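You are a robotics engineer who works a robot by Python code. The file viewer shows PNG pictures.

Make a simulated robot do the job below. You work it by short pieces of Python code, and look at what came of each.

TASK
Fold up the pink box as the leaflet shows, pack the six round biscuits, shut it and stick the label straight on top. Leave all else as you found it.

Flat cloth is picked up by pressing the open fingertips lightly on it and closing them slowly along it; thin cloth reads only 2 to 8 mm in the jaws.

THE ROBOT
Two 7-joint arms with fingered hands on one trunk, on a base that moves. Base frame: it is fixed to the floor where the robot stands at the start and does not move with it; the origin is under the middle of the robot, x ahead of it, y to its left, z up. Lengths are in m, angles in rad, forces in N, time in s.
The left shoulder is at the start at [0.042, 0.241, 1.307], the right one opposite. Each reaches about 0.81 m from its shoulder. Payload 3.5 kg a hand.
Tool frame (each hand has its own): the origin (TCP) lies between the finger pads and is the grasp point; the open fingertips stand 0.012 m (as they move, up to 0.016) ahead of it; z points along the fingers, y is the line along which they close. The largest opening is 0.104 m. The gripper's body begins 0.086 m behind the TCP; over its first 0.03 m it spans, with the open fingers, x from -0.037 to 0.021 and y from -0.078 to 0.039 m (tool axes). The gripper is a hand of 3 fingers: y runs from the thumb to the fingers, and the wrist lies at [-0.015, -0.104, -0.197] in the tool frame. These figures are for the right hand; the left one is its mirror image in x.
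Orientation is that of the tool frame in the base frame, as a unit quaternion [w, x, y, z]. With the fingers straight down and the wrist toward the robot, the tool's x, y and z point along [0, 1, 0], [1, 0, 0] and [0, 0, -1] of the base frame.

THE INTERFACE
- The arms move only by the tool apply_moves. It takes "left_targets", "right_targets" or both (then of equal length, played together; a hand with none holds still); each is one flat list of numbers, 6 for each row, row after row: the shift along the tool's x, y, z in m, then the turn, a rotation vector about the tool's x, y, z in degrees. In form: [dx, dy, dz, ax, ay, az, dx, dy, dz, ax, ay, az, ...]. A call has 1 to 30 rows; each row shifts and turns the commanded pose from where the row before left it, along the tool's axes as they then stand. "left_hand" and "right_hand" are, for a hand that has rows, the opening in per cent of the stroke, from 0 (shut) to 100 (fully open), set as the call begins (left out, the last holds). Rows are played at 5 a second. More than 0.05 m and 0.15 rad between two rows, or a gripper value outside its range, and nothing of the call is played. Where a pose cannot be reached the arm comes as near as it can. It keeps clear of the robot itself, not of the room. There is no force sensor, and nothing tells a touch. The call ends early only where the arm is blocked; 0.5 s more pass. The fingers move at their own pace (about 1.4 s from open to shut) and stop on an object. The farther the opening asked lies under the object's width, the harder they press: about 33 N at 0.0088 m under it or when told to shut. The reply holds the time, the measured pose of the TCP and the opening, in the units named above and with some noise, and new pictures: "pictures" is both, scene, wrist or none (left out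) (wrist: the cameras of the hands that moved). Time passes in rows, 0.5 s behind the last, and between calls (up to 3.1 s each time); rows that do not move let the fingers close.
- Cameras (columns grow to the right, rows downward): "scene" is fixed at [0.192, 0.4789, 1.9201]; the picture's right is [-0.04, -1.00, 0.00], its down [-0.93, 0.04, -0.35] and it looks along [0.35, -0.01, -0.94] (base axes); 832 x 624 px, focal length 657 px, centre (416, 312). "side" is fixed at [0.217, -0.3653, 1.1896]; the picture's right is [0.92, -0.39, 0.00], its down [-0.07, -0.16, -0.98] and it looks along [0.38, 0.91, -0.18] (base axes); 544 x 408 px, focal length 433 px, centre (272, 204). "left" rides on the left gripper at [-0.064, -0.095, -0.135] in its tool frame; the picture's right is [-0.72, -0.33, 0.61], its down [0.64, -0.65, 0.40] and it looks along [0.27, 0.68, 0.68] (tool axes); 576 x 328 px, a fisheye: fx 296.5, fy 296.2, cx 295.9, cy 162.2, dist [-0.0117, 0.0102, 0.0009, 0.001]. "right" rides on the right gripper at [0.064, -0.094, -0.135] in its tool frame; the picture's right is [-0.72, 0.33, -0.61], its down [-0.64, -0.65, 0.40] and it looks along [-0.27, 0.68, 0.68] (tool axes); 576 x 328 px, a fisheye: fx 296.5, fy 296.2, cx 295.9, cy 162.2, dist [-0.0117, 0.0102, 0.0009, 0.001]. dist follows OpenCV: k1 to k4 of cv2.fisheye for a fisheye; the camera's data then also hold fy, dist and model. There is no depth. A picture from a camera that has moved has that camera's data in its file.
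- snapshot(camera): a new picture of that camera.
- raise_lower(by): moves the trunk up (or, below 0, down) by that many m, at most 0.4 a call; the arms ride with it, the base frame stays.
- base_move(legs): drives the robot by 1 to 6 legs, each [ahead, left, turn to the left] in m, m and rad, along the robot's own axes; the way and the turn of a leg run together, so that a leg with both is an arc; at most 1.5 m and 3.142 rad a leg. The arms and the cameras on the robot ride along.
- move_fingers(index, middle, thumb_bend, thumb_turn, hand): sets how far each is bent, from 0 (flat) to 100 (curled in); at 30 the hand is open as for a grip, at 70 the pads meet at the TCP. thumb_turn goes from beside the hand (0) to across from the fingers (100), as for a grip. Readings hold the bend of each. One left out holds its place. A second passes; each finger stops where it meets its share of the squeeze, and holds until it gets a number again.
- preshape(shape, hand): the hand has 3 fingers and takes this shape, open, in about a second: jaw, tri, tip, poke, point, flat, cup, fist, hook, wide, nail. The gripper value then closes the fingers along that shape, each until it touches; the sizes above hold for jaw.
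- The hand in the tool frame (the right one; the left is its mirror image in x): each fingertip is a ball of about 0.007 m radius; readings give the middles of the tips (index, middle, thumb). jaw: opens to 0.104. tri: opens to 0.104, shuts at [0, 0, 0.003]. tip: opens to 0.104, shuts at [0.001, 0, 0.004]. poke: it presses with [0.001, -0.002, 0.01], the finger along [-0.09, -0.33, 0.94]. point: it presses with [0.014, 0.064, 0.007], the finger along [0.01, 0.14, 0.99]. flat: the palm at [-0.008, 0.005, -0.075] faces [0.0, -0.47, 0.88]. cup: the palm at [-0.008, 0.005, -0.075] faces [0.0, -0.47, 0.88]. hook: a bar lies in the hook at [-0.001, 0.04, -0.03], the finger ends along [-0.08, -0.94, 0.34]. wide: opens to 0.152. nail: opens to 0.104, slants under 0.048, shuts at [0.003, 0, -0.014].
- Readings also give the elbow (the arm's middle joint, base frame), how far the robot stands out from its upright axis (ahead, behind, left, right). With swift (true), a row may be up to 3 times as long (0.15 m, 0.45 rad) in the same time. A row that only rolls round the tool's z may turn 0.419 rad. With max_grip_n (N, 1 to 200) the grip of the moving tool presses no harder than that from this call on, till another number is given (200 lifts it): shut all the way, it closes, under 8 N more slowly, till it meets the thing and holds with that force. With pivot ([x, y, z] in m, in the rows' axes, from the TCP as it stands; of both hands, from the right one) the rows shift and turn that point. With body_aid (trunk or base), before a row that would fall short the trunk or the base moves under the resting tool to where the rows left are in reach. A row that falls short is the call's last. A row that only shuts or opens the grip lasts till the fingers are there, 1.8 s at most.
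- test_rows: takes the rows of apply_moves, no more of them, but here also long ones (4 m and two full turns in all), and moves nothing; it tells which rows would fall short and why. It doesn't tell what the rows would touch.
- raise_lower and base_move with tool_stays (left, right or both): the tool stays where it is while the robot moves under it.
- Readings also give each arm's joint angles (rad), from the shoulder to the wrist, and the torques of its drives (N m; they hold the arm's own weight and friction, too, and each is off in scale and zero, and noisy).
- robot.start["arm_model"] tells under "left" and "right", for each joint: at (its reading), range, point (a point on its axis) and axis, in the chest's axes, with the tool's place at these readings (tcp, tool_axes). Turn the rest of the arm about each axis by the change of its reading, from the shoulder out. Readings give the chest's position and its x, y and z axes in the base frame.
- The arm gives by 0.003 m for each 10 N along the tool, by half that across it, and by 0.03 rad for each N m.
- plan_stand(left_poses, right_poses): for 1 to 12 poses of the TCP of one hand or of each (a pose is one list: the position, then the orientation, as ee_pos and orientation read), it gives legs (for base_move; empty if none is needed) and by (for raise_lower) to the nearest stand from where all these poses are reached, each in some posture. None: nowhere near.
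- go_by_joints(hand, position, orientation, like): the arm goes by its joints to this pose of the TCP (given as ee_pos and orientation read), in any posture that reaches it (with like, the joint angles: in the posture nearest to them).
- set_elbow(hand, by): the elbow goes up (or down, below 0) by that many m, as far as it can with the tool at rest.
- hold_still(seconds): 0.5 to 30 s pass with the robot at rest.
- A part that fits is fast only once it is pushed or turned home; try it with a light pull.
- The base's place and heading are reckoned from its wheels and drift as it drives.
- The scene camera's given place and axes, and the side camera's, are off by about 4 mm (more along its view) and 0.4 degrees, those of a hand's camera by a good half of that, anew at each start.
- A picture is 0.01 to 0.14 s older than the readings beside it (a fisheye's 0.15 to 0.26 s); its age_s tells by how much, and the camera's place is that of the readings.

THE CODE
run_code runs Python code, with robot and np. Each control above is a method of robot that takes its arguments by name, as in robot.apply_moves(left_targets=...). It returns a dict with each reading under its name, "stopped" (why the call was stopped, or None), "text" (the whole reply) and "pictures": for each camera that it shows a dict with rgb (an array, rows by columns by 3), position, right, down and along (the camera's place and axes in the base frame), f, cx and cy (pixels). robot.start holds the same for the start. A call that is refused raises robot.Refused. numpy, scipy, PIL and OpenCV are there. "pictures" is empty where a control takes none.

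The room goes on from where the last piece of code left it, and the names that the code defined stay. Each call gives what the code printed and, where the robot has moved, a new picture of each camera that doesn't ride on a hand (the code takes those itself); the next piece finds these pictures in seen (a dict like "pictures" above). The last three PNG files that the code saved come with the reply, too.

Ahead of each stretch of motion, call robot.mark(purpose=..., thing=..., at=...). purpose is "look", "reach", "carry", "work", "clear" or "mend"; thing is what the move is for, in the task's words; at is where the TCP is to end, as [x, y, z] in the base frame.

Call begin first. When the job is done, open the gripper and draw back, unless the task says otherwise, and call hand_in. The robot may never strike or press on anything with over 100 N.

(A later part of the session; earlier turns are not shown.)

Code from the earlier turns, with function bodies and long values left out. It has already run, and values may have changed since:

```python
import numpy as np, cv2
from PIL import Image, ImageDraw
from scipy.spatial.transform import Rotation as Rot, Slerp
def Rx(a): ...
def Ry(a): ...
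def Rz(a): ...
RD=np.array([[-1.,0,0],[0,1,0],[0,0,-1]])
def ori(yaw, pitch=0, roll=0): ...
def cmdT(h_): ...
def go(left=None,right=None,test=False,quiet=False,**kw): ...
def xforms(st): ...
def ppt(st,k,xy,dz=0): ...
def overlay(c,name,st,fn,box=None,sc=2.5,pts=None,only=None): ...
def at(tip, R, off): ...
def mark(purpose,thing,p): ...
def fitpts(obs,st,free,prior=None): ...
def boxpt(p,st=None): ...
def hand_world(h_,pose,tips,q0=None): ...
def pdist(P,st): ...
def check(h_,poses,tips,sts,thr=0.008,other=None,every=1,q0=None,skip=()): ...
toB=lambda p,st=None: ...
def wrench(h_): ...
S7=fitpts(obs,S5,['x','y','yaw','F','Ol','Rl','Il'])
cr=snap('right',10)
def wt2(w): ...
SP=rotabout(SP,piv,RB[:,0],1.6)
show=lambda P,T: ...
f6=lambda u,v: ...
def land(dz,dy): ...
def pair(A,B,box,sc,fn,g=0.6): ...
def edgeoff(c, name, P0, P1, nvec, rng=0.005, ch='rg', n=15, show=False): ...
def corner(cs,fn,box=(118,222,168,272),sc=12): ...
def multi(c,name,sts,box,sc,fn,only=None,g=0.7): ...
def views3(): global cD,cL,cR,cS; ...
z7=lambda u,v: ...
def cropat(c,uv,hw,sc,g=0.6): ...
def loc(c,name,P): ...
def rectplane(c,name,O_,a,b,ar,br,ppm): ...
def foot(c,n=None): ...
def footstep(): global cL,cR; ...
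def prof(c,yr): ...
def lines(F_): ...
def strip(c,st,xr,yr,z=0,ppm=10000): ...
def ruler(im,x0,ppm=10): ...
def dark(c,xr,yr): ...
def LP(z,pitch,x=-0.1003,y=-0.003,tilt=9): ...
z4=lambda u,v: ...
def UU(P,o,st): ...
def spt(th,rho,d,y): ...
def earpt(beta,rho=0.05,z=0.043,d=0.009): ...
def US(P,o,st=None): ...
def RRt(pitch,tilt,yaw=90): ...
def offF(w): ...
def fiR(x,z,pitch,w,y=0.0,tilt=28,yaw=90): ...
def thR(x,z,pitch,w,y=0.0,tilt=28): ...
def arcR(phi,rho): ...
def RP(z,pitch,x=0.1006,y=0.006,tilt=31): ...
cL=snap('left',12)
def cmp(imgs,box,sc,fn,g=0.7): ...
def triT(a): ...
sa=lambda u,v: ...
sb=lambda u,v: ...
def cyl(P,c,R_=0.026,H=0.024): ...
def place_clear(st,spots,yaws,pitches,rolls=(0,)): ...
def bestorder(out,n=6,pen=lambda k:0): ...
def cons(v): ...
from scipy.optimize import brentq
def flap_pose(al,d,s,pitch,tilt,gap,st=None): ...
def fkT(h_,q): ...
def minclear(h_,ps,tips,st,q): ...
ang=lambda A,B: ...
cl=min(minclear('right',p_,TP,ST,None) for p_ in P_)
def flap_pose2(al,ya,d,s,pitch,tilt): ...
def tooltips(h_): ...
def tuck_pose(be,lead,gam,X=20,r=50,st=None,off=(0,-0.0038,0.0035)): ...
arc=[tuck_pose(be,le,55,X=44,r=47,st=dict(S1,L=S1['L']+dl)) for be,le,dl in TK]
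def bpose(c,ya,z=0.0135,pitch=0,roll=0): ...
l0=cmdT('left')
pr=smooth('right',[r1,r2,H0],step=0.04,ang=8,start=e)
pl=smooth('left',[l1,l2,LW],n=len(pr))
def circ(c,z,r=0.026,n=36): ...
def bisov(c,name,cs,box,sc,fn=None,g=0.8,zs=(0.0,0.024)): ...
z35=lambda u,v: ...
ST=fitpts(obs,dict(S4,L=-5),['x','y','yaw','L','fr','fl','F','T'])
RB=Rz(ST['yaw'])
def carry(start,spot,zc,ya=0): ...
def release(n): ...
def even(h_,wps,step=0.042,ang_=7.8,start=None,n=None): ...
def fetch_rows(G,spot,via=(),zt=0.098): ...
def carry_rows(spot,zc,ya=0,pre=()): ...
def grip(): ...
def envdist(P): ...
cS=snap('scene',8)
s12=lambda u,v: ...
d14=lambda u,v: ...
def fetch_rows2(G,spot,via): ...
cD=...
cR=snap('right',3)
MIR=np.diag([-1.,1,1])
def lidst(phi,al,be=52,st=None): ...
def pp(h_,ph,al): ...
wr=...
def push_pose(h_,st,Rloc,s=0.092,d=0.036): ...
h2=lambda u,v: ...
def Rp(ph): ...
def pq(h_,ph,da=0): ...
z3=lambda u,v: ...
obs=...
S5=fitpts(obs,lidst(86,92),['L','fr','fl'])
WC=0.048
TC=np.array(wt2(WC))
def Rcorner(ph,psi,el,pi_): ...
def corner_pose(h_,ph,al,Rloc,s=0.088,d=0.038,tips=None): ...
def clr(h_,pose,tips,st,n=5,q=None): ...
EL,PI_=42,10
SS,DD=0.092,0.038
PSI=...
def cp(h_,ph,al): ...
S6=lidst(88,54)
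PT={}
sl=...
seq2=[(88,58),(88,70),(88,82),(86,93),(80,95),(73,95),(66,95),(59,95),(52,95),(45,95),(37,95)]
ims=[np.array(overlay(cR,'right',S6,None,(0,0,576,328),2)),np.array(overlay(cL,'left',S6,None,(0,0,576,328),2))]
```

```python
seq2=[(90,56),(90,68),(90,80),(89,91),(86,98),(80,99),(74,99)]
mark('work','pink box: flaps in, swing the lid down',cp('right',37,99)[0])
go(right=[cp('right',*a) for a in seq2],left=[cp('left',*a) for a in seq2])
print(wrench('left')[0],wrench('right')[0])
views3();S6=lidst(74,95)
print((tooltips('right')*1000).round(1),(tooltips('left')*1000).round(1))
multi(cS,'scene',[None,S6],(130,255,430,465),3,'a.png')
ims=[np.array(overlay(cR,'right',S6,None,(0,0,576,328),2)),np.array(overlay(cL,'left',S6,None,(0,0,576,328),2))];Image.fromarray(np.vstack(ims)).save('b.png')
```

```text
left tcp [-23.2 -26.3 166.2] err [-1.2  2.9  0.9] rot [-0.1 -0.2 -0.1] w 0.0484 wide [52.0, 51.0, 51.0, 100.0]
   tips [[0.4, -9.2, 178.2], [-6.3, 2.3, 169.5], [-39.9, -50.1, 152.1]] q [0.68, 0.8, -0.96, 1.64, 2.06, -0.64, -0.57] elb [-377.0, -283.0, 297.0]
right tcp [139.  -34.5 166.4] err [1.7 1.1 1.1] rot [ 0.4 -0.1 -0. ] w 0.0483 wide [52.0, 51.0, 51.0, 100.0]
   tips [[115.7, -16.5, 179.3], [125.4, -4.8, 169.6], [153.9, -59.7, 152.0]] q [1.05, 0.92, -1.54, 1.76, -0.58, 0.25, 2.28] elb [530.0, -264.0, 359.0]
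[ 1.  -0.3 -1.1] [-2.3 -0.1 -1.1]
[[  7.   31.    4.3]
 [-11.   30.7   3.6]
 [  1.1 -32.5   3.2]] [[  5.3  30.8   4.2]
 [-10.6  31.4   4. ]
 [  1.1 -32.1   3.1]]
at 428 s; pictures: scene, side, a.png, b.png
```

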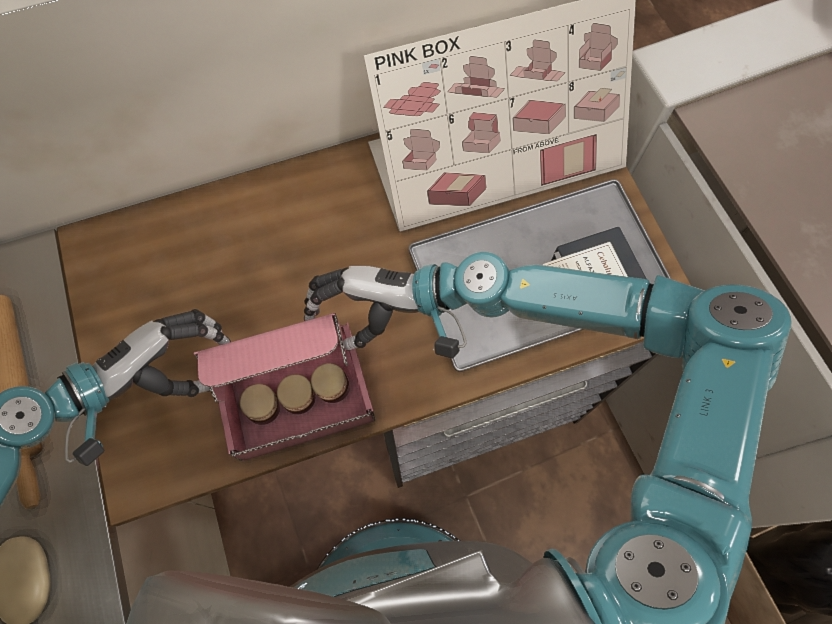

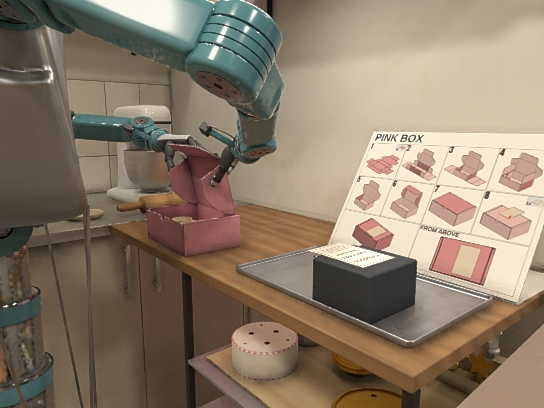

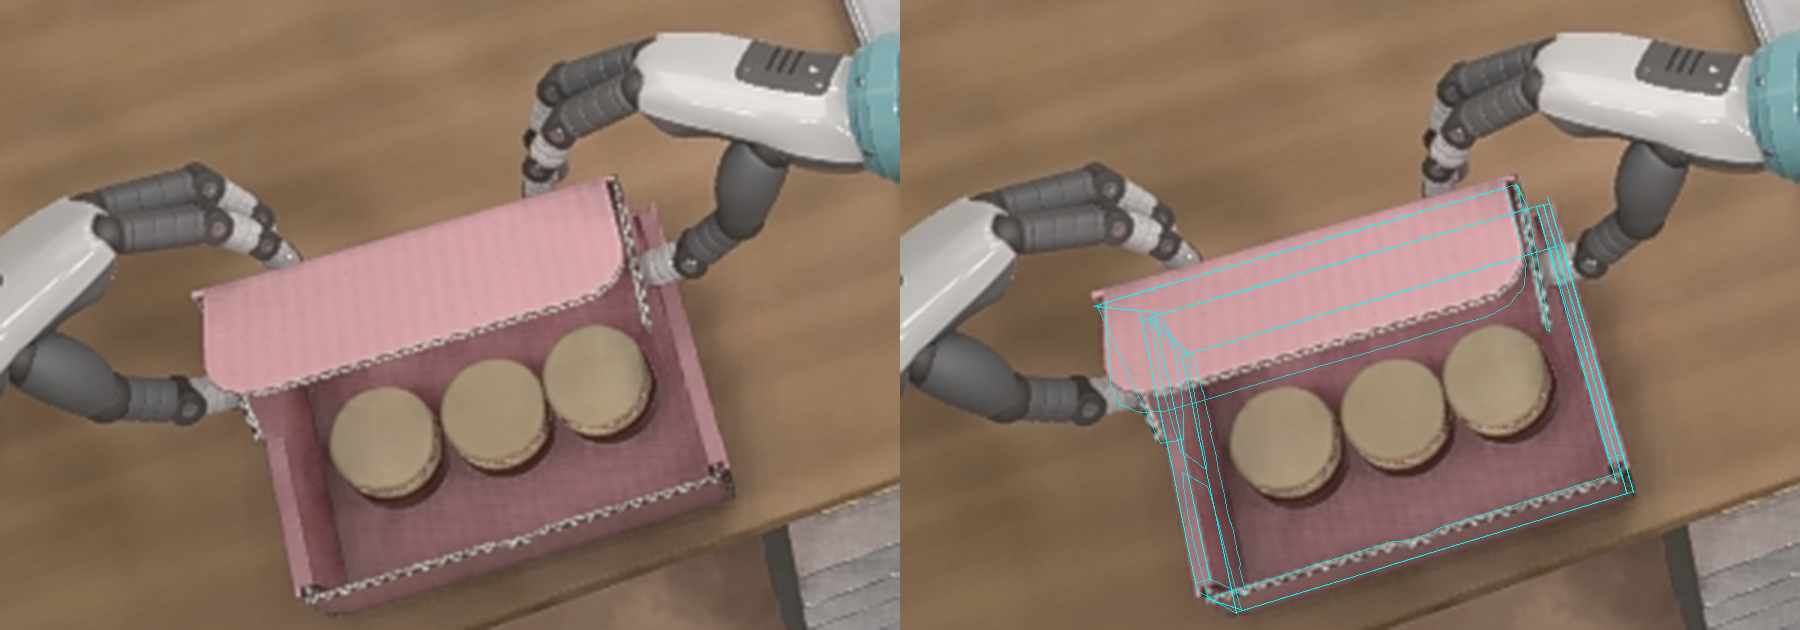

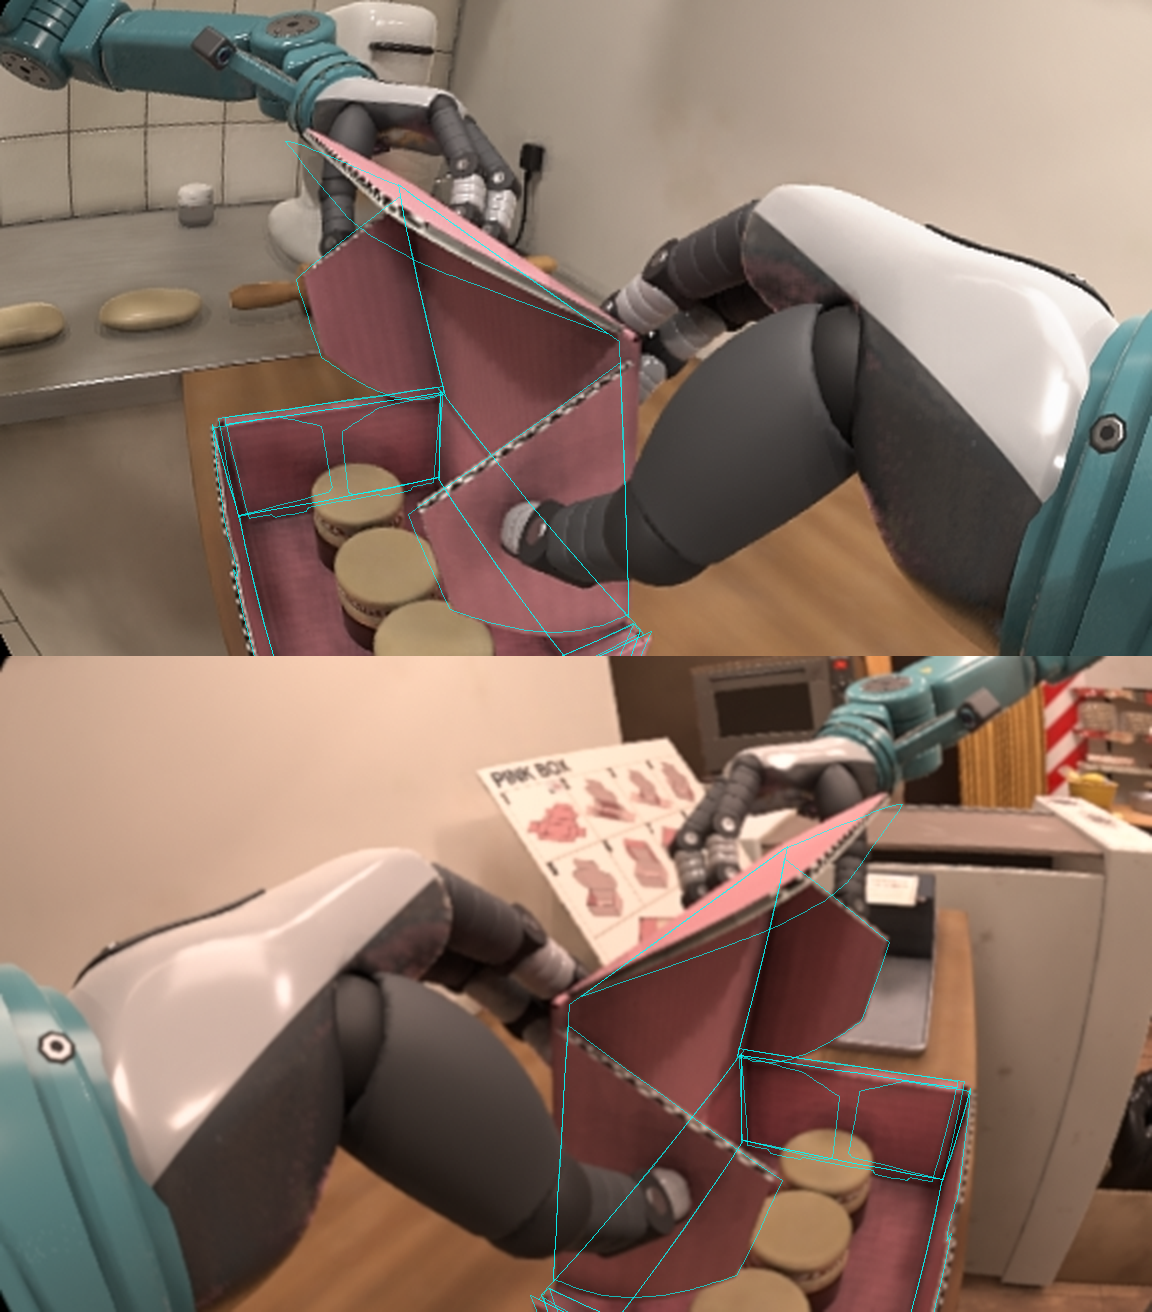

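```python
seq2=[(68,99),(62,99),(56,99),(50,99)]
go(right=[cp('right',*a) for a in seq2],left=[cp('left',*a) for a in seq2])
print(wrench('left')[0],wrench('right')[0])
views3();S6=lidst(52,95,49)
print((tooltips('right')*1000).round(1),(tooltips('left')*1000).round(1))
multi(cS,'scene',[None,S6],(130,255,430,485),3,'a.png')
ims=[np.array(overlay(cR,'right',S6,None,(0,0,576,328),2)),np.array(overlay(cL,'left',S6,None,(0,0,576,328),2))];Image.fromarray(np.vstack(ims)).save('b.png')
multi(cD,'side',[None,S6],(130,150,280,280),5,'c.png')
```

```text
left tcp [-24.8 -60.9 142.3] err [-1.4  2.4  1. ] rot [ 0. -0.  0.] w 0.0476 wide [51.0, 51.0, 54.0, 100.0]
   tips [[-0.6, -50.1, 161.0], [-8.1, -36.1, 157.2], [-40.1, -76.4, 118.3]] q [0.29, 0.79, -0.7, 1.8, 2.1, -0.51, -1.16] elb [-376.0, -359.0, 257.0]
right tcp [137.6 -68.8 143.5] err [1.7 0.9 2.2] rot [ 0.2 -0.2  0. ] w 0.0496 wide [51.0, 51.0, 50.0, 100.0]
   tips [[114.0, -57.6, 162.2], [123.7, -42.9, 158.2], [153.6, -85.5, 120.7]] q [0.48, 0.91, -1.05, 1.9, -0.67, 0.18, 1.72] elb [528.0, -333.0, 292.0]
[ 1.9  0.5 -2.3] [-2.2  0.9 -1.1]
[[  7.   31.    4.3]
 [-11.   30.7   3.6]
 [  0.3 -32.4   2.6]] [[  5.7  31.6   4.4]
 [-10.6  31.4   4. ]
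 [  0.9 -32.1   4.7]]
at 429 s; pictures: scene, side, a.png, b.png, c.png
```

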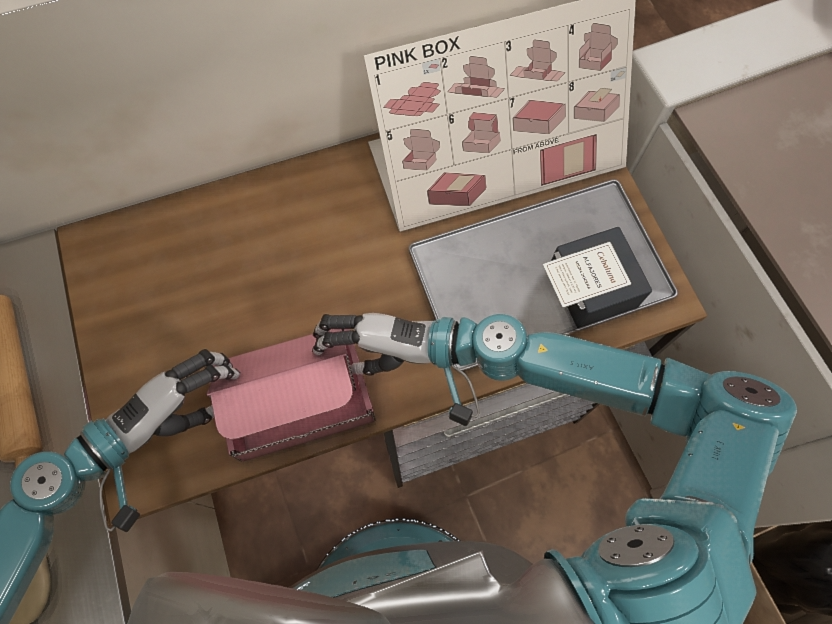

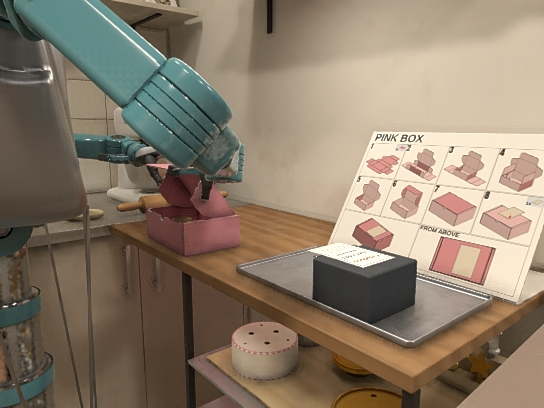

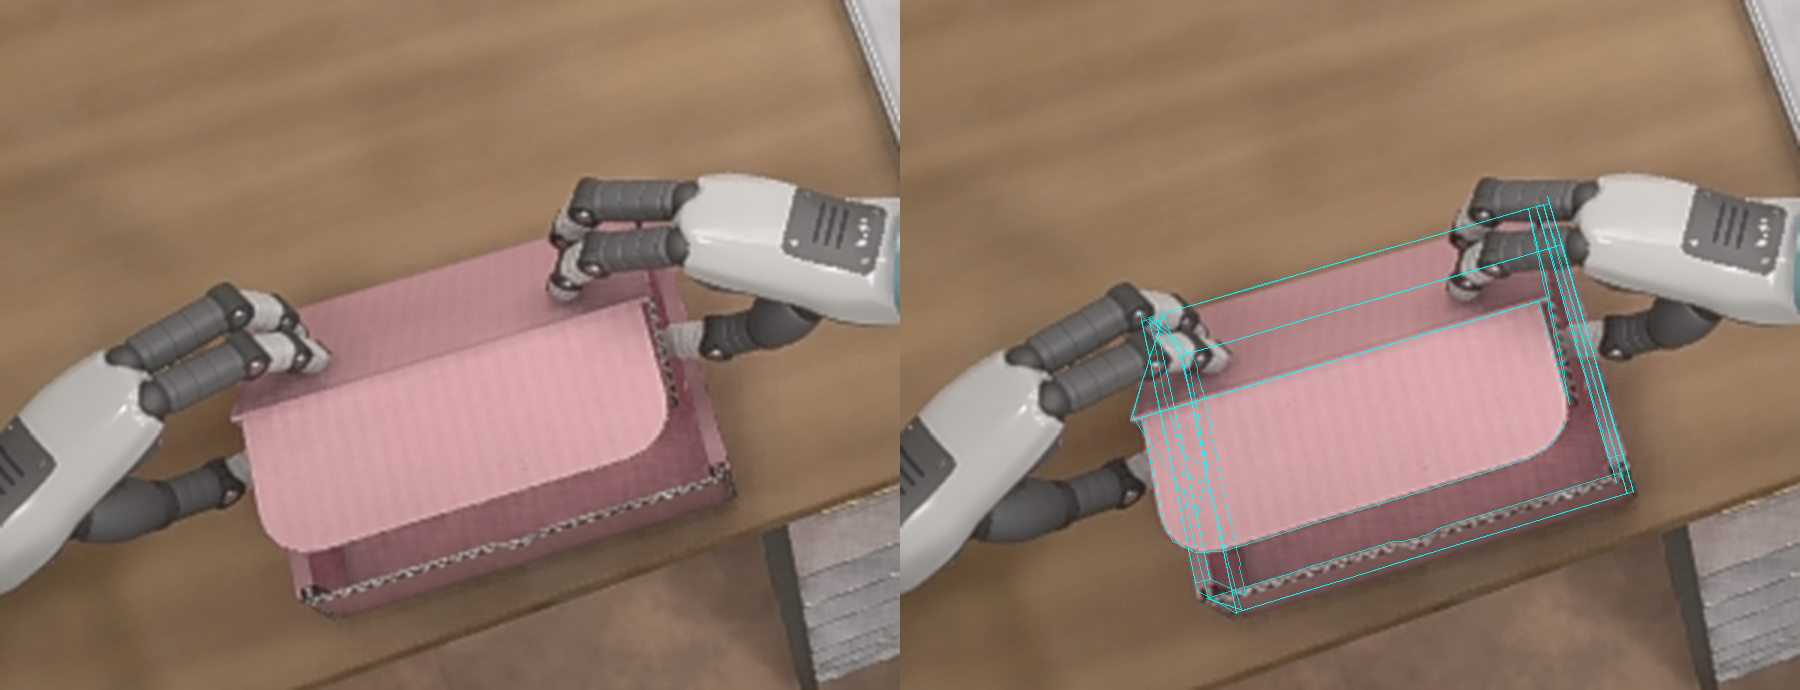

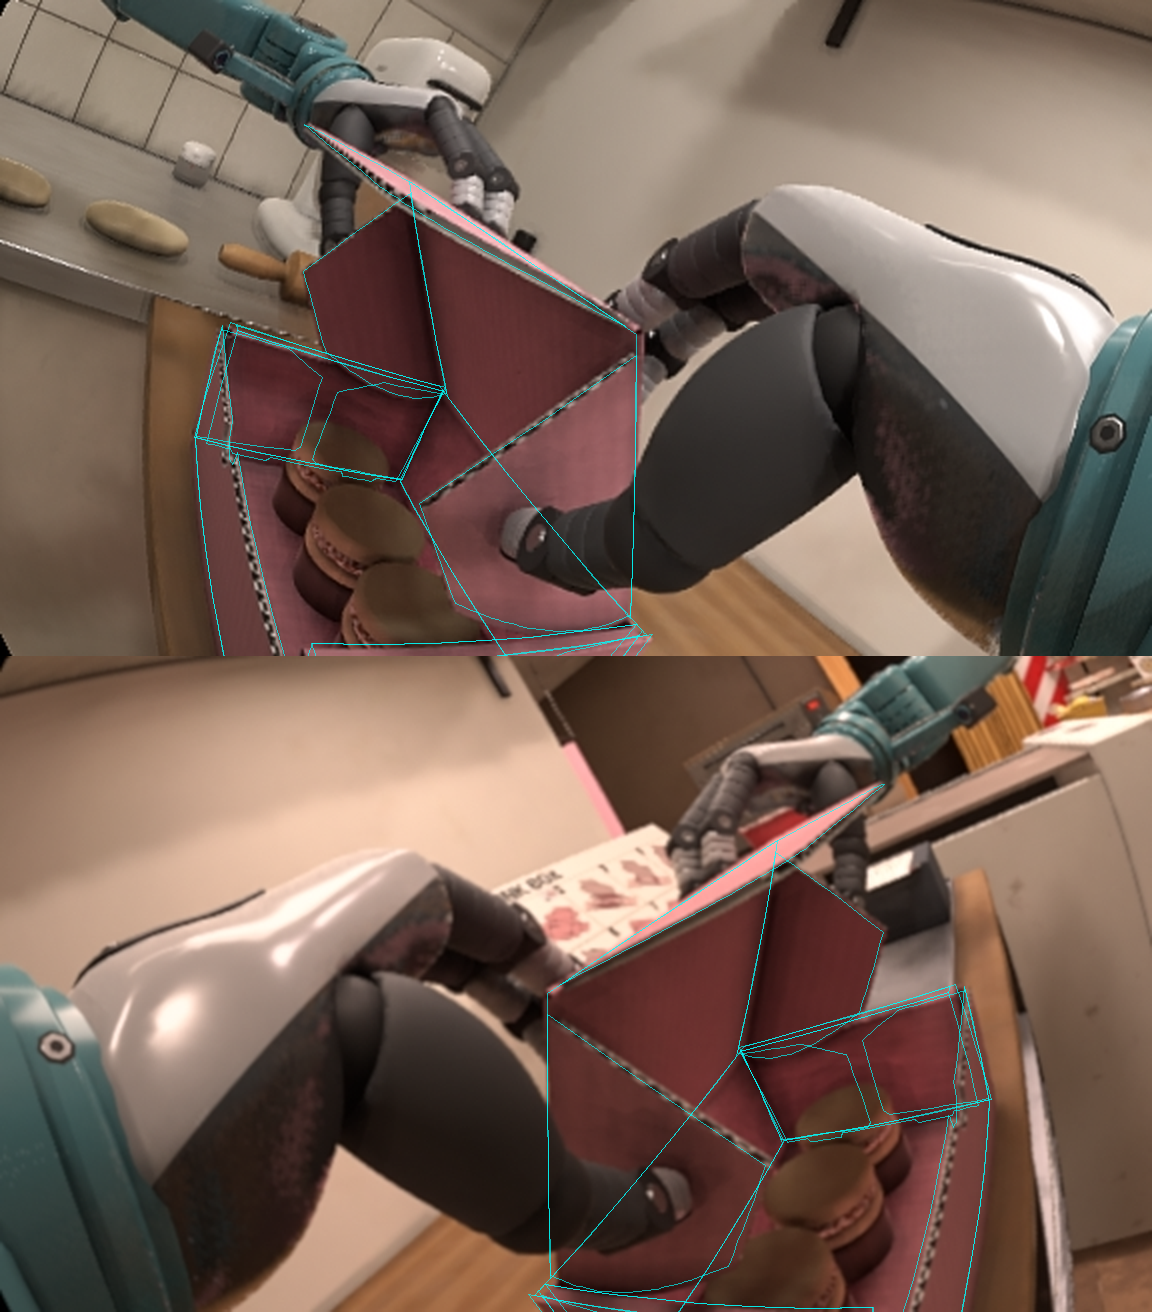

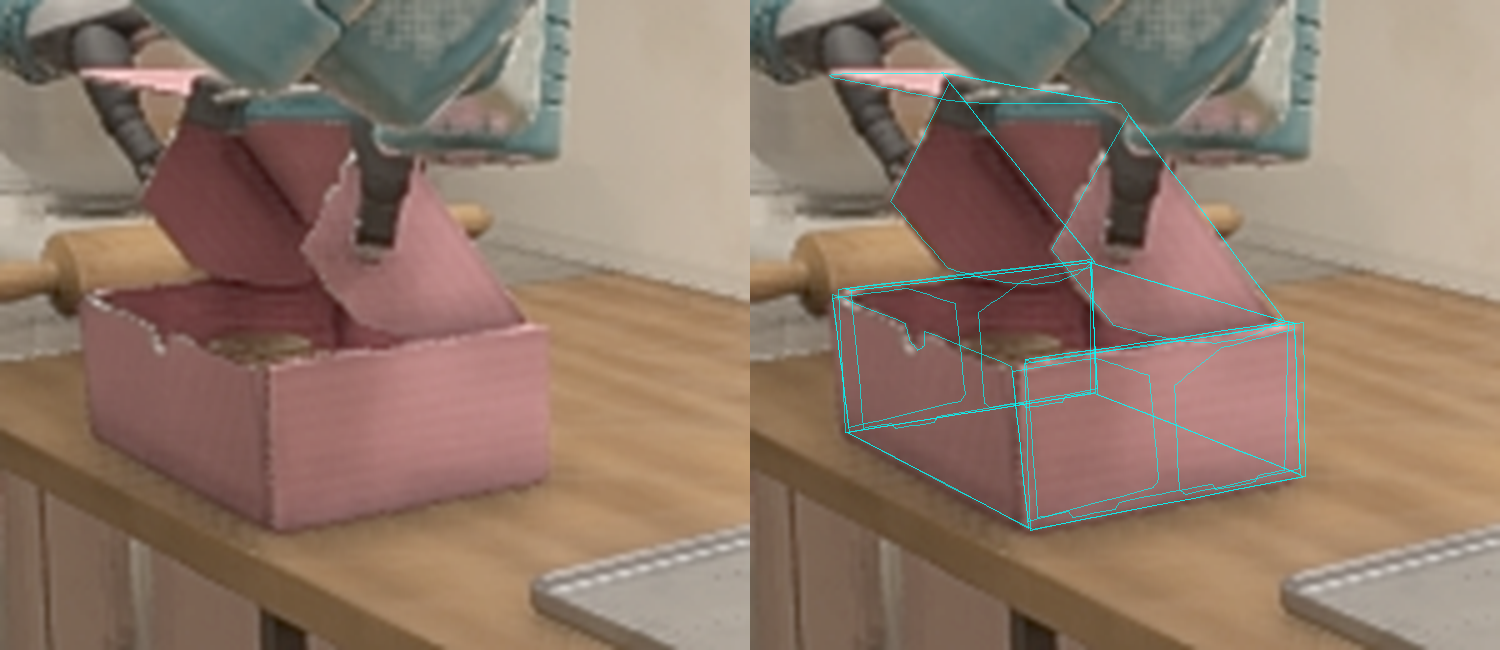

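```python
ST['y']-=1.3
seq2=[(45,98),(40,97),(36,96)]
go(right=[cp('right',*a) for a in seq2],left=[cp('left',*a) for a in seq2])
print(wrench('left')[0],wrench('right')[0])
views3();S6=lidst(38,93,49)
multi(cS,'scene',[None,S6],(130,255,430,485),3,'a.png')
ims=[np.array(overlay(cR,'right',S6,None,(0,0,576,328),2)),np.array(overlay(cL,'left',S6,None,(0,0,576,328),2))];Image.fromarray(np.vstack(ims)).save('b.png')
multi(cD,'side',[None,S6],(130,150,280,280),5,'c.png')
```

```text
left tcp [-26.2 -77.5 122.4] err [-0.2  1.3  0.8] rot [ 0. -0. -0.] w 0.0487 wide [52.0, 51.0, 50.0, 100.0]
   tips [[-3.0, -72.3, 142.9], [-9.7, -57.1, 143.0], [-43.7, -86.5, 96.3]] q [0.07, 0.67, -0.51, 1.78, 2.2, -0.6, -1.62] elb [-353.0, -403.0, 226.0]
right tcp [137.5 -85.1 123.8] err [0.2 0.3 2.2] rot [-0.2  0.   0.2] w 0.0467 wide [51.0, 51.0, 54.0, 100.0]
   tips [[113.9, -78.6, 144.5], [123.5, -63.4, 144.1], [152.9, -95.2, 96.5]] q [0.13, 0.77, -0.72, 1.87, -0.71, 0.33, 1.34] elb [501.0, -391.0, 245.0]
[-1.  -1.1 -0.6] [-0.7  0.3 -1.1]
at 430 s; pictures: scene, side, a.png, b.png, c.png
```

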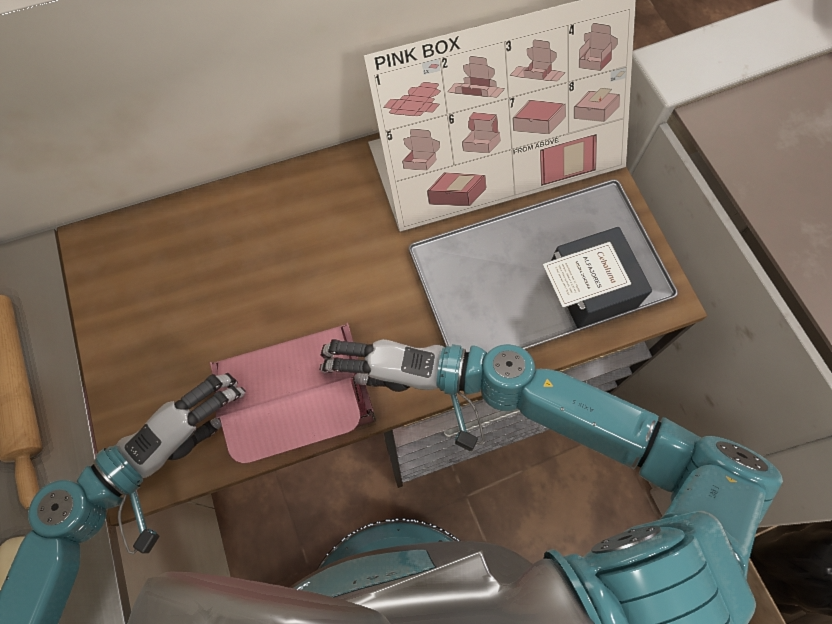

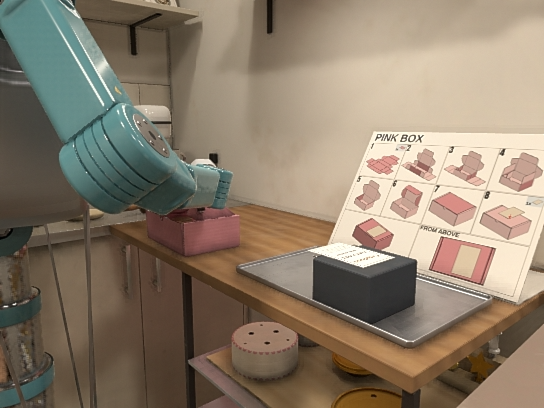

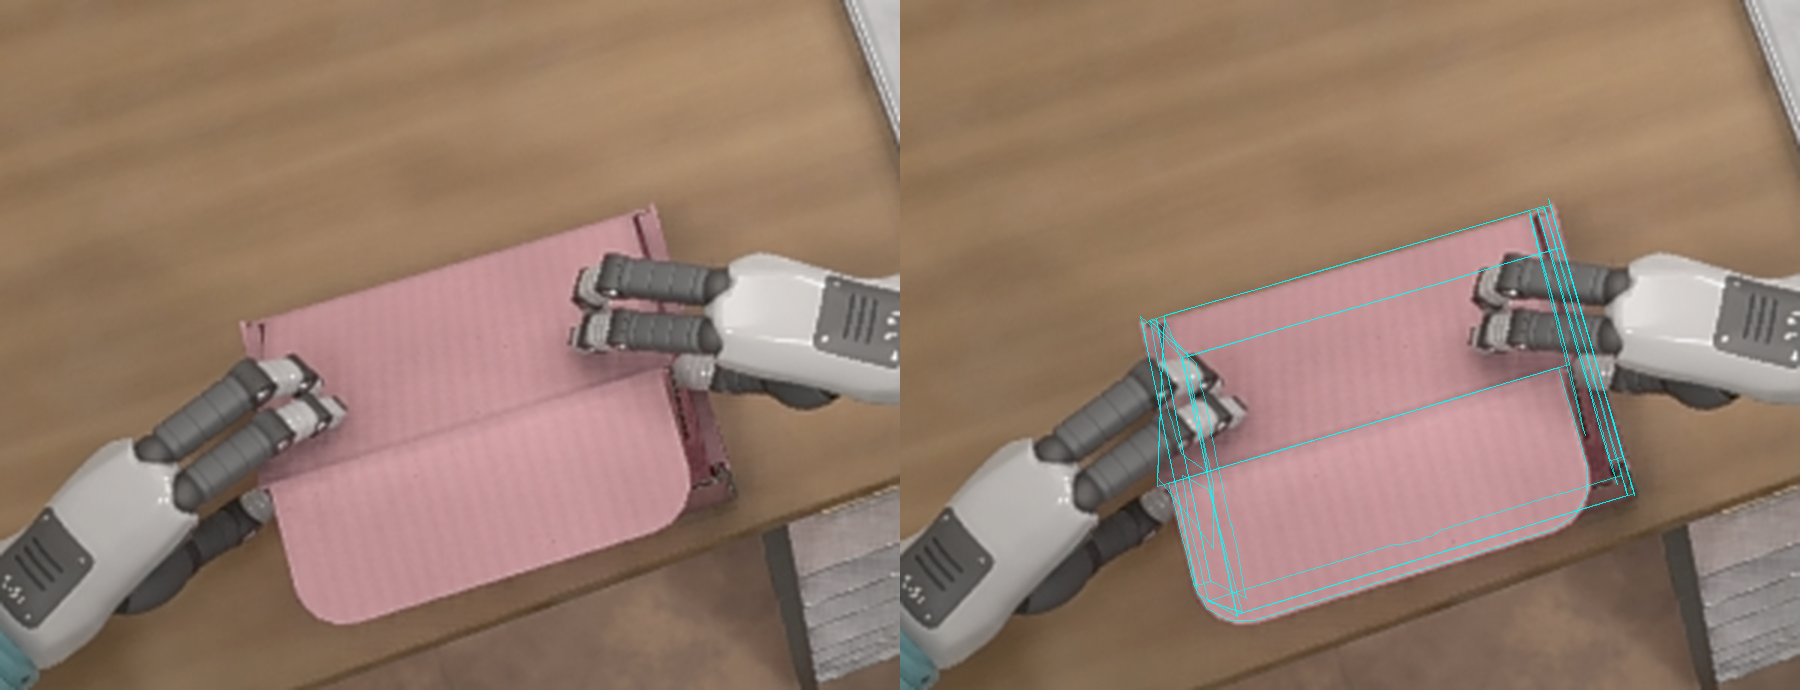

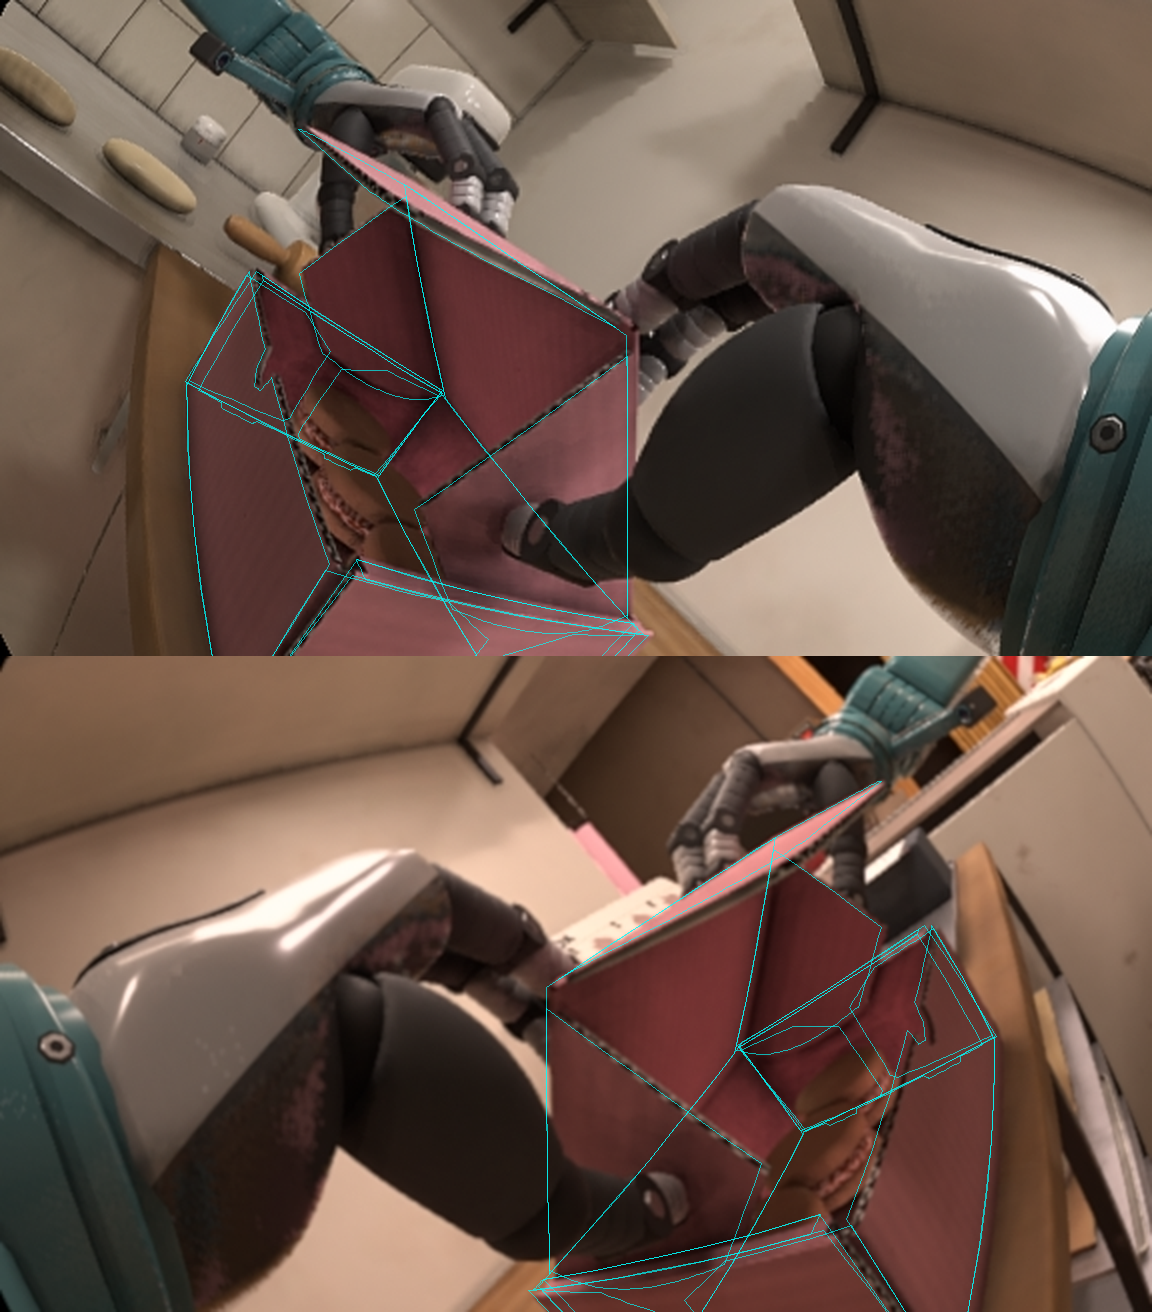

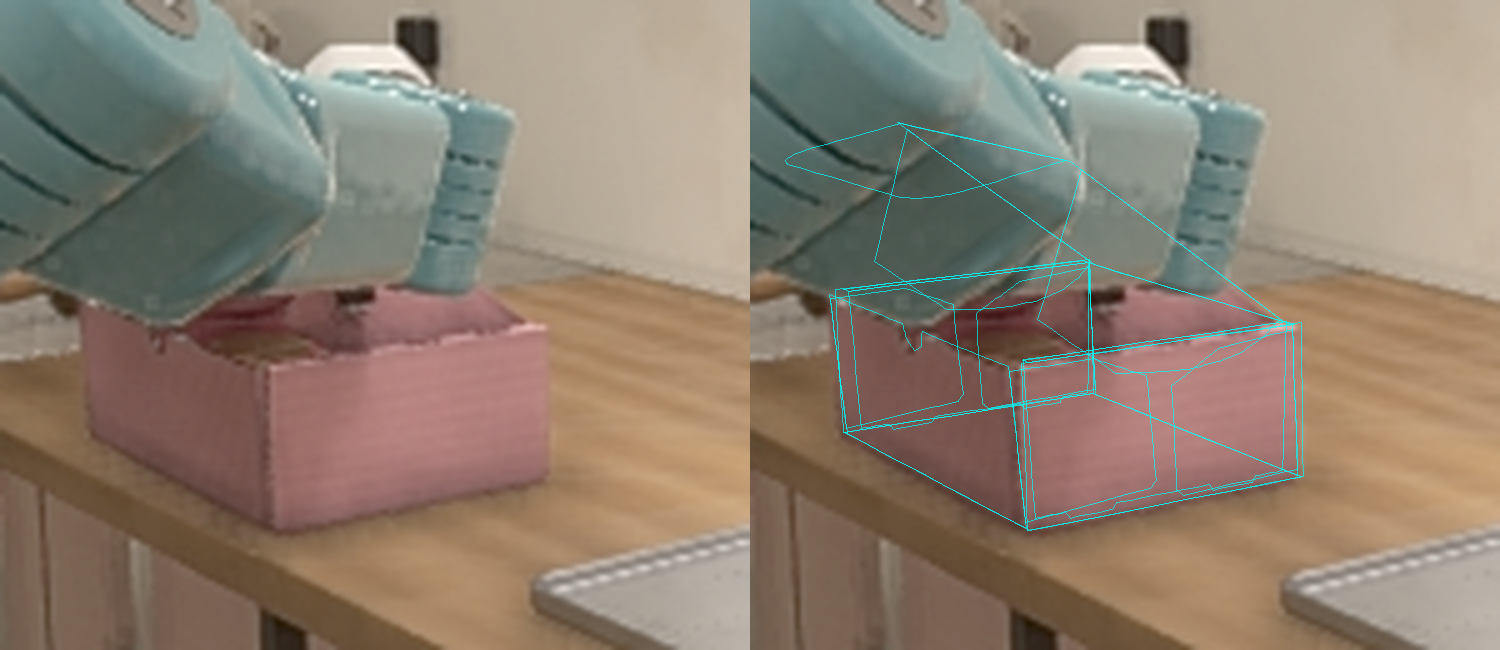

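```python
z3=lambda u,v:(130+u/3-.5,255+v/3-.5)
obs=[(cS,'scene','L',(-93,279),z3(259,487)),(cS,'scene','B',(-93,143),z3(266,321)),(cS,'scene','B',(93,143),z3(633,213)),(cS,'scene','Ol',(-177.7,70.8),z3(241,321)),(cS,'scene','Or',(177.7,70.8),z3(653,204)),(cS,'scene','F',(100.7,-142.7),z3(724,474)),(cS,'scene','base',(102,-70),z3(736,494)),
(cS,'scene','T',(-66,346.5),z3(355,623)),(cS,'scene','T',(66,346.5),z3(645,535)),(cR,'right','L',(93,279),h2(637,333)),(cL,'left','L',(-93,279),h2(546,987-656)),(cR,'right','fr',(156.8,250),h2(420,508)),(cL,'left','fl',(-156.8,250),h2(764,1166-656))]
S6=fitpts(obs,S6,['x','y','yaw','B','L','T','fr','fl']);print('phi',180-S6['B']-S6['L'])
```

```text
{'x': 56.9, 'y': -63.8, 'yaw': -2.0, 'B': 91.0, 'L': 50.6, 'T': 44.2, 'fr': 92.8, 'fl': 91.0} res [-0.2 -0.  -0.3 -1.  -1.2 -0.6  0.3 -0.2 -1.2 -1.  -0.2  1.  -1.2  0.8  0.3 -1.1  2.9 -2.6 -2.8  0.7  0.2 -2.4 -1.   0.5 -2.1 -1.2]
phi 38.4
at 430 s; pictures: none, as the robot has not moved
```

```python
ST.update(x=56.9,y=-63.0,yaw=-2.1,B=91.6);RB=Rz(ST['yaw'])
def fst(ph,be): return lidst(ph,88,be)
GAM=42;RT=46;XT=8
def thumb_pose(ph,be,th,r=RT,X=XT,gam=GAM,gap=0):
    R=RB@Rx(th)@Ry(gam)@RD
    return at(ppt(fst(ph,be),'T',(X,279+r),-8.5-gap),R,TC[2])
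def fgap(ph,be,th,**k):
    ps=thumb_pose(ph,be,th,**k);nm,P,r,_,_=hand_world('right',ps,TC);m=np.array([x[:-1] in('index','middle') for x in nm]);D=pdist(P[m],fst(ph,be));RL,tL=xforms(fst(ph,be))['L']
    sd=-((P[m]-tL)@RL)[:,2]-0.001-r[m];return sd.min()
TKS=[(39,45,0.010),(39,58,0.008),(39,72,0.007),(38.5,86,0.006),(38,100,0.004),(36,112,0.002),(31,112,0.0),(26,112,-0.001)]
q=[0.3,0.6,-0.6,2.2,0,-0.5,1.2]
for ph,be,g in TKS:
    th=brentq(lambda t:fgap(ph,be,t)-g,-30,80);ps=thumb_pose(ph,be,th);o,q=clr('right',ps,TC,fst(ph,be),q=q);RL,tL=xforms(fst(ph,be))['L']
    print(ph,be,'th %.0f'%th,q.round(1).tolist(),o,(((ps[0]+TC[:2]@ps[1].T-tL)@RL)*1000-[0,143,0]).round().tolist(),'tip',(toB(ppt(fst(ph,be),'T',(0,346.5)))*1000).round(1)[1:])
def stop_pose(gap,X=-0.004,Z=0.055,tilt=2,ya=-95,pi_=4):
    R=RB@Rx(tilt)@ori(ya,pi_);ps=(boxpt((X,0.085,Z)),R);nm,P,r,_,_=hand_world('left',ps,TC);Rb,tb=xforms(ST)['B'];Q=(P-tb)@Rb;m=Q[:,1]<0.145
    sd=-Q[:,2]-0.001-r;sh=sd[m].min()-gap
    return (ps[0]+sh*Rb[:,2],R),[(n_,round((s_-sh)*1000,1),round(x[0]*1000),round(x[1]*1000-70)) for n_,s_,x,mm in zip(nm,sd,Q,m) if mm and s_-sh<gap+0.003]
for ya in (-90,-85,-95):
    ps,o=stop_pose(0.001,ya=ya);print(ya,o,clr('left',ps,TC,fst(39,45),q=[0.6,0.7,-0.8,1.4,1.2,-1,-0.5]))
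```

```text
Traceback (most recent call last):
  File "code322", line 13, in <module>
    th=brentq(lambda t:fgap(ph,be,t)-g,-30,80);ps=thumb_pose(ph,be,th);o,q=clr('right',ps,TC,fst(ph,be),q=q);RL,tL=xforms(fst(ph,be))['L']
ValueError: f(a) and f(b) must have different signs
at 430 s; pictures: none, as the robot has not moved
```

```python
def fgap(ph,be,th,**k):
    ps=thumb_pose(ph,be,th,**k);nm,P,r,_,_=hand_world('right',ps,TC);m=np.array([x in('index3','middle3') for x in nm]);RL,tL=xforms(fst(ph,be))['L']
    sd=-((P[m]-tL)@RL)[:,2]-0.001-r[m];return sd.min()
q=[0.3,0.6,-0.6,2.2,0,-0.5,1.2];THS=[]
for ph,be,g in TKS:
    th=brentq(lambda t:fgap(ph,be,t)-g,-30,65);THS.append(th);ps=thumb_pose(ph,be,th);o,q=clr('right',ps,TC,fst(ph,be),q=q);RL,tL=xforms(fst(ph,be))['L']
    print(ph,be,'th %.0f'%th,q.round(1).tolist(),o,(((ps[0]+TC[:2]@ps[1].T-tL)@RL)*1000-[0,143,0]).round().tolist(),'tip',(toB(ppt(fst(ph,be),'T',(0,346.5)))*1000).round(1)[1:])
def stop_pose(gap,X=-0.004,Z=0.055,tilt=2,ya=-95,pi_=4):
    R=RB@Rx(tilt)@ori(ya,pi_);ps=(boxpt((X,0.085,Z)),R);nm,P,r,_,_=hand_world('left',ps,TC);Rb,tb=xforms(ST)['B'];Q=(P-tb)@Rb;m=Q[:,1]<0.145
    sd=-Q[:,2]-0.001-r;sh=sd[m].min()-gap
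    return (ps[0]+sh*Rb[:,2],R),[(n_,round((s_-sh)*1000,1),round(x[0]*1000),round(x[1]*1000-70)) for n_,s_,x,mm in zip(nm,sd,Q,m) if mm and s_-sh<gap+0.003]
for ya in (-90,-85,-95):
    ps,o=stop_pose(0.001,ya=ya);print(ya,o,clr('left',ps,TC,fst(39,45),q=[0.6,0.7,-0.8,1.4,1.2,-1,-0.5]))
```

```text
39 45 th 14 [0.0, 0.4, -0.8, 2.3, -0.1, -0.9, 1.2] [(-3, 'torso', 'forearm'), (0, 'T', 'thumb3'), (10, 'L', 'middle3'), (55, 'fr', 'middle1'), (82, 'F', 'thumb3')] [[3.0, 140.0, -25.0], [15.0, 130.0, -18.0]] tip [-104.9  151.5]
39 58 th 23 [-0.1, 0.5, -0.8, 2.3, -0.3, -0.8, 1.3] [(-17, 'torso', 'forearm'), (0, 'T', 'thumb3'), (8, 'L', 'middle3'), (53, 'fr', 'middle1'), (71, 'F', 'thumb3')] [[3.0, 141.0, -22.0], [15.0, 130.0, -16.0]] tip [-101.6  136.6]
39 72 th 32 [-0.2, 0.4, -0.8, 2.2, -0.5, -0.5, 1.3] [(-26, 'torso', 'forearm'), (0, 'T', 'thumb3'), (7, 'L', 'middle3'), (51, 'fr', 'middle1'), (60, 'F', 'thumb3')] [[3.0, 142.0, -19.0], [15.0, 130.0, -15.0]] tip [-94.3 121.8]
38.5 86 th 41 [-0.3, 0.3, -0.7, 2.1, -0.8, -0.3, 1.4] [(-32, 'torso', 'forearm'), (0, 'T', 'thumb3'), (6, 'L', 'middle3'), (47, 'fr', 'middle1'), (49, 'F', 'thumb3')] [[3.0, 139.0, -16.0], [15.0, 127.0, -14.0]] tip [-84.1 107.9]
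38 100 th 40 [-0.2, 0.3, -0.6, 2.1, -0.8, -0.3, 1.4] [(-30, 'torso', 'forearm'), (0, 'T', 'thumb3'), (4, 'L', 'middle3'), (38, 'fr', 'middle1'), (40, 'F', 'thumb3')] [[3.0, 126.0, -15.0], [15.0, 115.0, -12.0]] tip [-70.9  97.1]
36 112 th 35 [-0.2, 0.4, -0.7, 2.1, -0.6, -0.3, 1.4] [(-20, 'torso', 'forearm'), (0, 'T', 'thumb3'), (2, 'L', 'middle3'), (26, 'fr', 'palm'), (32, 'F', 'thumb3')] [[3.0, 109.0, -14.0], [15.0, 98.0, -10.0]] tip [-58.4  87.4]
31 112 th 36 [-0.2, 0.3, -0.7, 2.0, -0.7, -0.3, 1.4] [(-25, 'torso', 'forearm'), (0, 'L', 'middle3'), (0, 'T', 'thumb3'), (20, 'F', 'thumb3'), (24, 'fr', 'palm')] [[3.0, 106.0, -13.0], [15.0, 95.0, -8.0]] tip [-59.2  76.3]
26 112 th 39 [-0.3, 0.2, -0.6, 2.0, -0.8, -0.1, 1.3] [(-33, 'torso', 'forearm'), (-1, 'L', 'middle3'), (0, 'T', 'thumb3'), (9, 'F', 'thumb3'), (23, 'fr', 'palm')] [[3.0, 104.0, -12.0], [15.0, 93.0, -7.0]] tip [-59.   65.3]
-90 [('index2', np.float64(1.0), 38, 75), ('index2', np.float64(1.6), 37, 67), ('index3', np.float64(2.1), 37, 67), ('index3', np.float64(3.0), 32, 59), ('index3', np.float64(3.9), 27, 52)] ([(1, 'B', 'index2'), (1, 'L', 'index2'), (36, 'fl', 'thumb1'), (40, 'Il', 'thumb1'), (40, 'Rl', 'thumb1')], array([ 0.9049,  0.2002, -1.0191,  1.0134,  1.4361, -1.0926, -1.1543]))
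-85 [('index2', np.float64(3.6), 38, 75), ('thumb2', np.float64(1.0), -46, 67), ('thumb3', np.float64(1.5), -46, 67), ('thumb3', np.float64(3.6), -40, 58)] ([(0, 'B', 'thumb2'), (0, 'L', 'thumb2'), (28, 'fl', 'cam'), (31, 'T', 'cam'), (40, 'Il', 'thumb1')], array([ 0.8734,  0.2326, -1.0152,  1.0971,  1.377 , -1.0415, -1.0274]))
-95 [('index2', np.float64(1.0), 37, 75), ('index2', np.float64(1.7), 36, 67), ('index3', np.float64(2.2), 36, 67), ('index3', np.float64(3.5), 31, 59)] ([(1, 'B', 'index2'), (1, 'L', 'index2'), (39, 'fl', 'thumb1'), (42, 'Il', 'thumb1'), (42, 'Rl', 'thumb1')], array([ 0.9446,  0.153 , -1.0205,  0.8975,  1.4885, -1.1499, -1.2916]))
at 430 s; pictures: none, as the robot has not moved
```

```python
GAM=60;XT=10
def thumb_pose(ph,be,th,r=None,X=None,gam=None,gap=0):
    R=RB@Rx(th)@Ry(gam or GAM)@RD
    return at(ppt(fst(ph,be),'T',(XT if X is None else X,279+(r or RT)),-8.5-gap),R,TC[2])
q=[0.3,0.6,-0.6,2.2,0,-0.5,1.2];THS=[]
for ph,be,g in TKS:
    th=brentq(lambda t:fgap(ph,be,t)-g,-30,65);THS.append(th);ps=thumb_pose(ph,be,th);o,q=clr('right',ps,TC,fst(ph,be),q=q);RL,tL=xforms(fst(ph,be))['L']
    print(ph,be,'th %.0f'%th,q.round(1).tolist(),o,(((ps[0]+TC[:2]@ps[1].T-tL)@RL)*1000-[0,143,0]).round().tolist())
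S7=fst(39,45)
cr,cl=cmdT('right'),cmdT('left');nl=-xforms(S7)['L'][0][:,2]
r0=[(cr[0]+RB@[0.008,0,0]+0.001*nl,cr[1]),(cr[0]+RB@[0.013,0,0]+0.010*nl,cr[1])];l0=[(cl[0]+RB@[-0.008,0,0]+0.001*nl,cl[1]),(cl[0]+RB@[-0.013,0,0]+0.010*nl,cl[1])]
PRE_R=thumb_pose(39,45,THS[0]+2,gap=0.018);sl=Slerp([0,1],Rot.from_matrix([cr[1],PRE_R[1]]))
wr=[(r0[-1][0]+RB@[0.008,-0.004,0.040],sl(0.25).as_matrix()),(r0[-1][0]+RB@[-0.010,-0.016,0.070],sl(0.65).as_matrix()),PRE_R]
SP,o=stop_pose(0.0005,X=0.006,Z=0.054,ya=-86.5);print(o)
PRE_L=(SP[0]+RB@[0,0.008,0],SP[1]);sl=Slerp([0,1],Rot.from_matrix([cl[1],SP[1]]))
wl=[(l0[-1][0]+RB@[-0.006,0.020,0.026],sl(0.1).as_matrix()),(boxpt((-0.055,0.075,0.125)),sl(0.6).as_matrix()),(PRE_L[0]+RB@[-0.008,0.004,0.028],sl(0.95).as_matrix()),PRE_L]
pl=even('left',wl,start=l0[-1]);pr=even('right',wr,start=r0[-1],n=len(pl));print(len(pl))
check('right',r0+pr,TC,S7,thr=0.015);check('left',l0+pl,TC,S7,thr=0.02,other=('right',r0+pr,TC))
arc=[thumb_pose(ph,be,th) for (ph,be,g),th in zip(TKS,THS)]
go(right=r0+pr+arc,left=l0+pl,test=True)
```

```text
39 45 th 16 [-0.1, 0.5, -0.7, 2.2, 0.1, -0.4, 1.3] [(0, 'T', 'thumb3'), (10, 'L', 'middle3'), (19, 'torso', 'wrist'), (37, 'fr', 'middle1'), (82, 'F', 'thumb3')] [[6.0, 142.0, -27.0], [14.0, 130.0, -18.0]]
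39 58 th 24 [-0.1, 0.5, -0.7, 2.1, 0.0, -0.2, 1.2] [(0, 'T', 'thumb3'), (8, 'L', 'middle3'), (12, 'torso', 'wrist'), (34, 'fr', 'middle1'), (71, 'F', 'thumb3')] [[6.0, 143.0, -23.0], [14.0, 130.0, -16.0]]
39 72 th 34 [-0.2, 0.5, -0.6, 2.1, -0.1, -0.0, 1.1] [(0, 'T', 'thumb3'), (7, 'L', 'middle3'), (8, 'torso', 'wrist'), (31, 'fr', 'palm'), (60, 'F', 'thumb3')] [[6.0, 144.0, -20.0], [14.0, 130.0, -15.0]]
Traceback (most recent call last):
  File "code324", line 7, in <module>
    th=brentq(lambda t:fgap(ph,be,t)-g,-30,65);THS.append(th);ps=thumb_pose(ph,be,th);o,q=clr('right',ps,TC,fst(ph,be),q=q);RL,tL=xforms(fst(ph,be))['L']
ValueError: f(a) and f(b) must have different signs
at 430 s; pictures: none, as the robot has not moved
```

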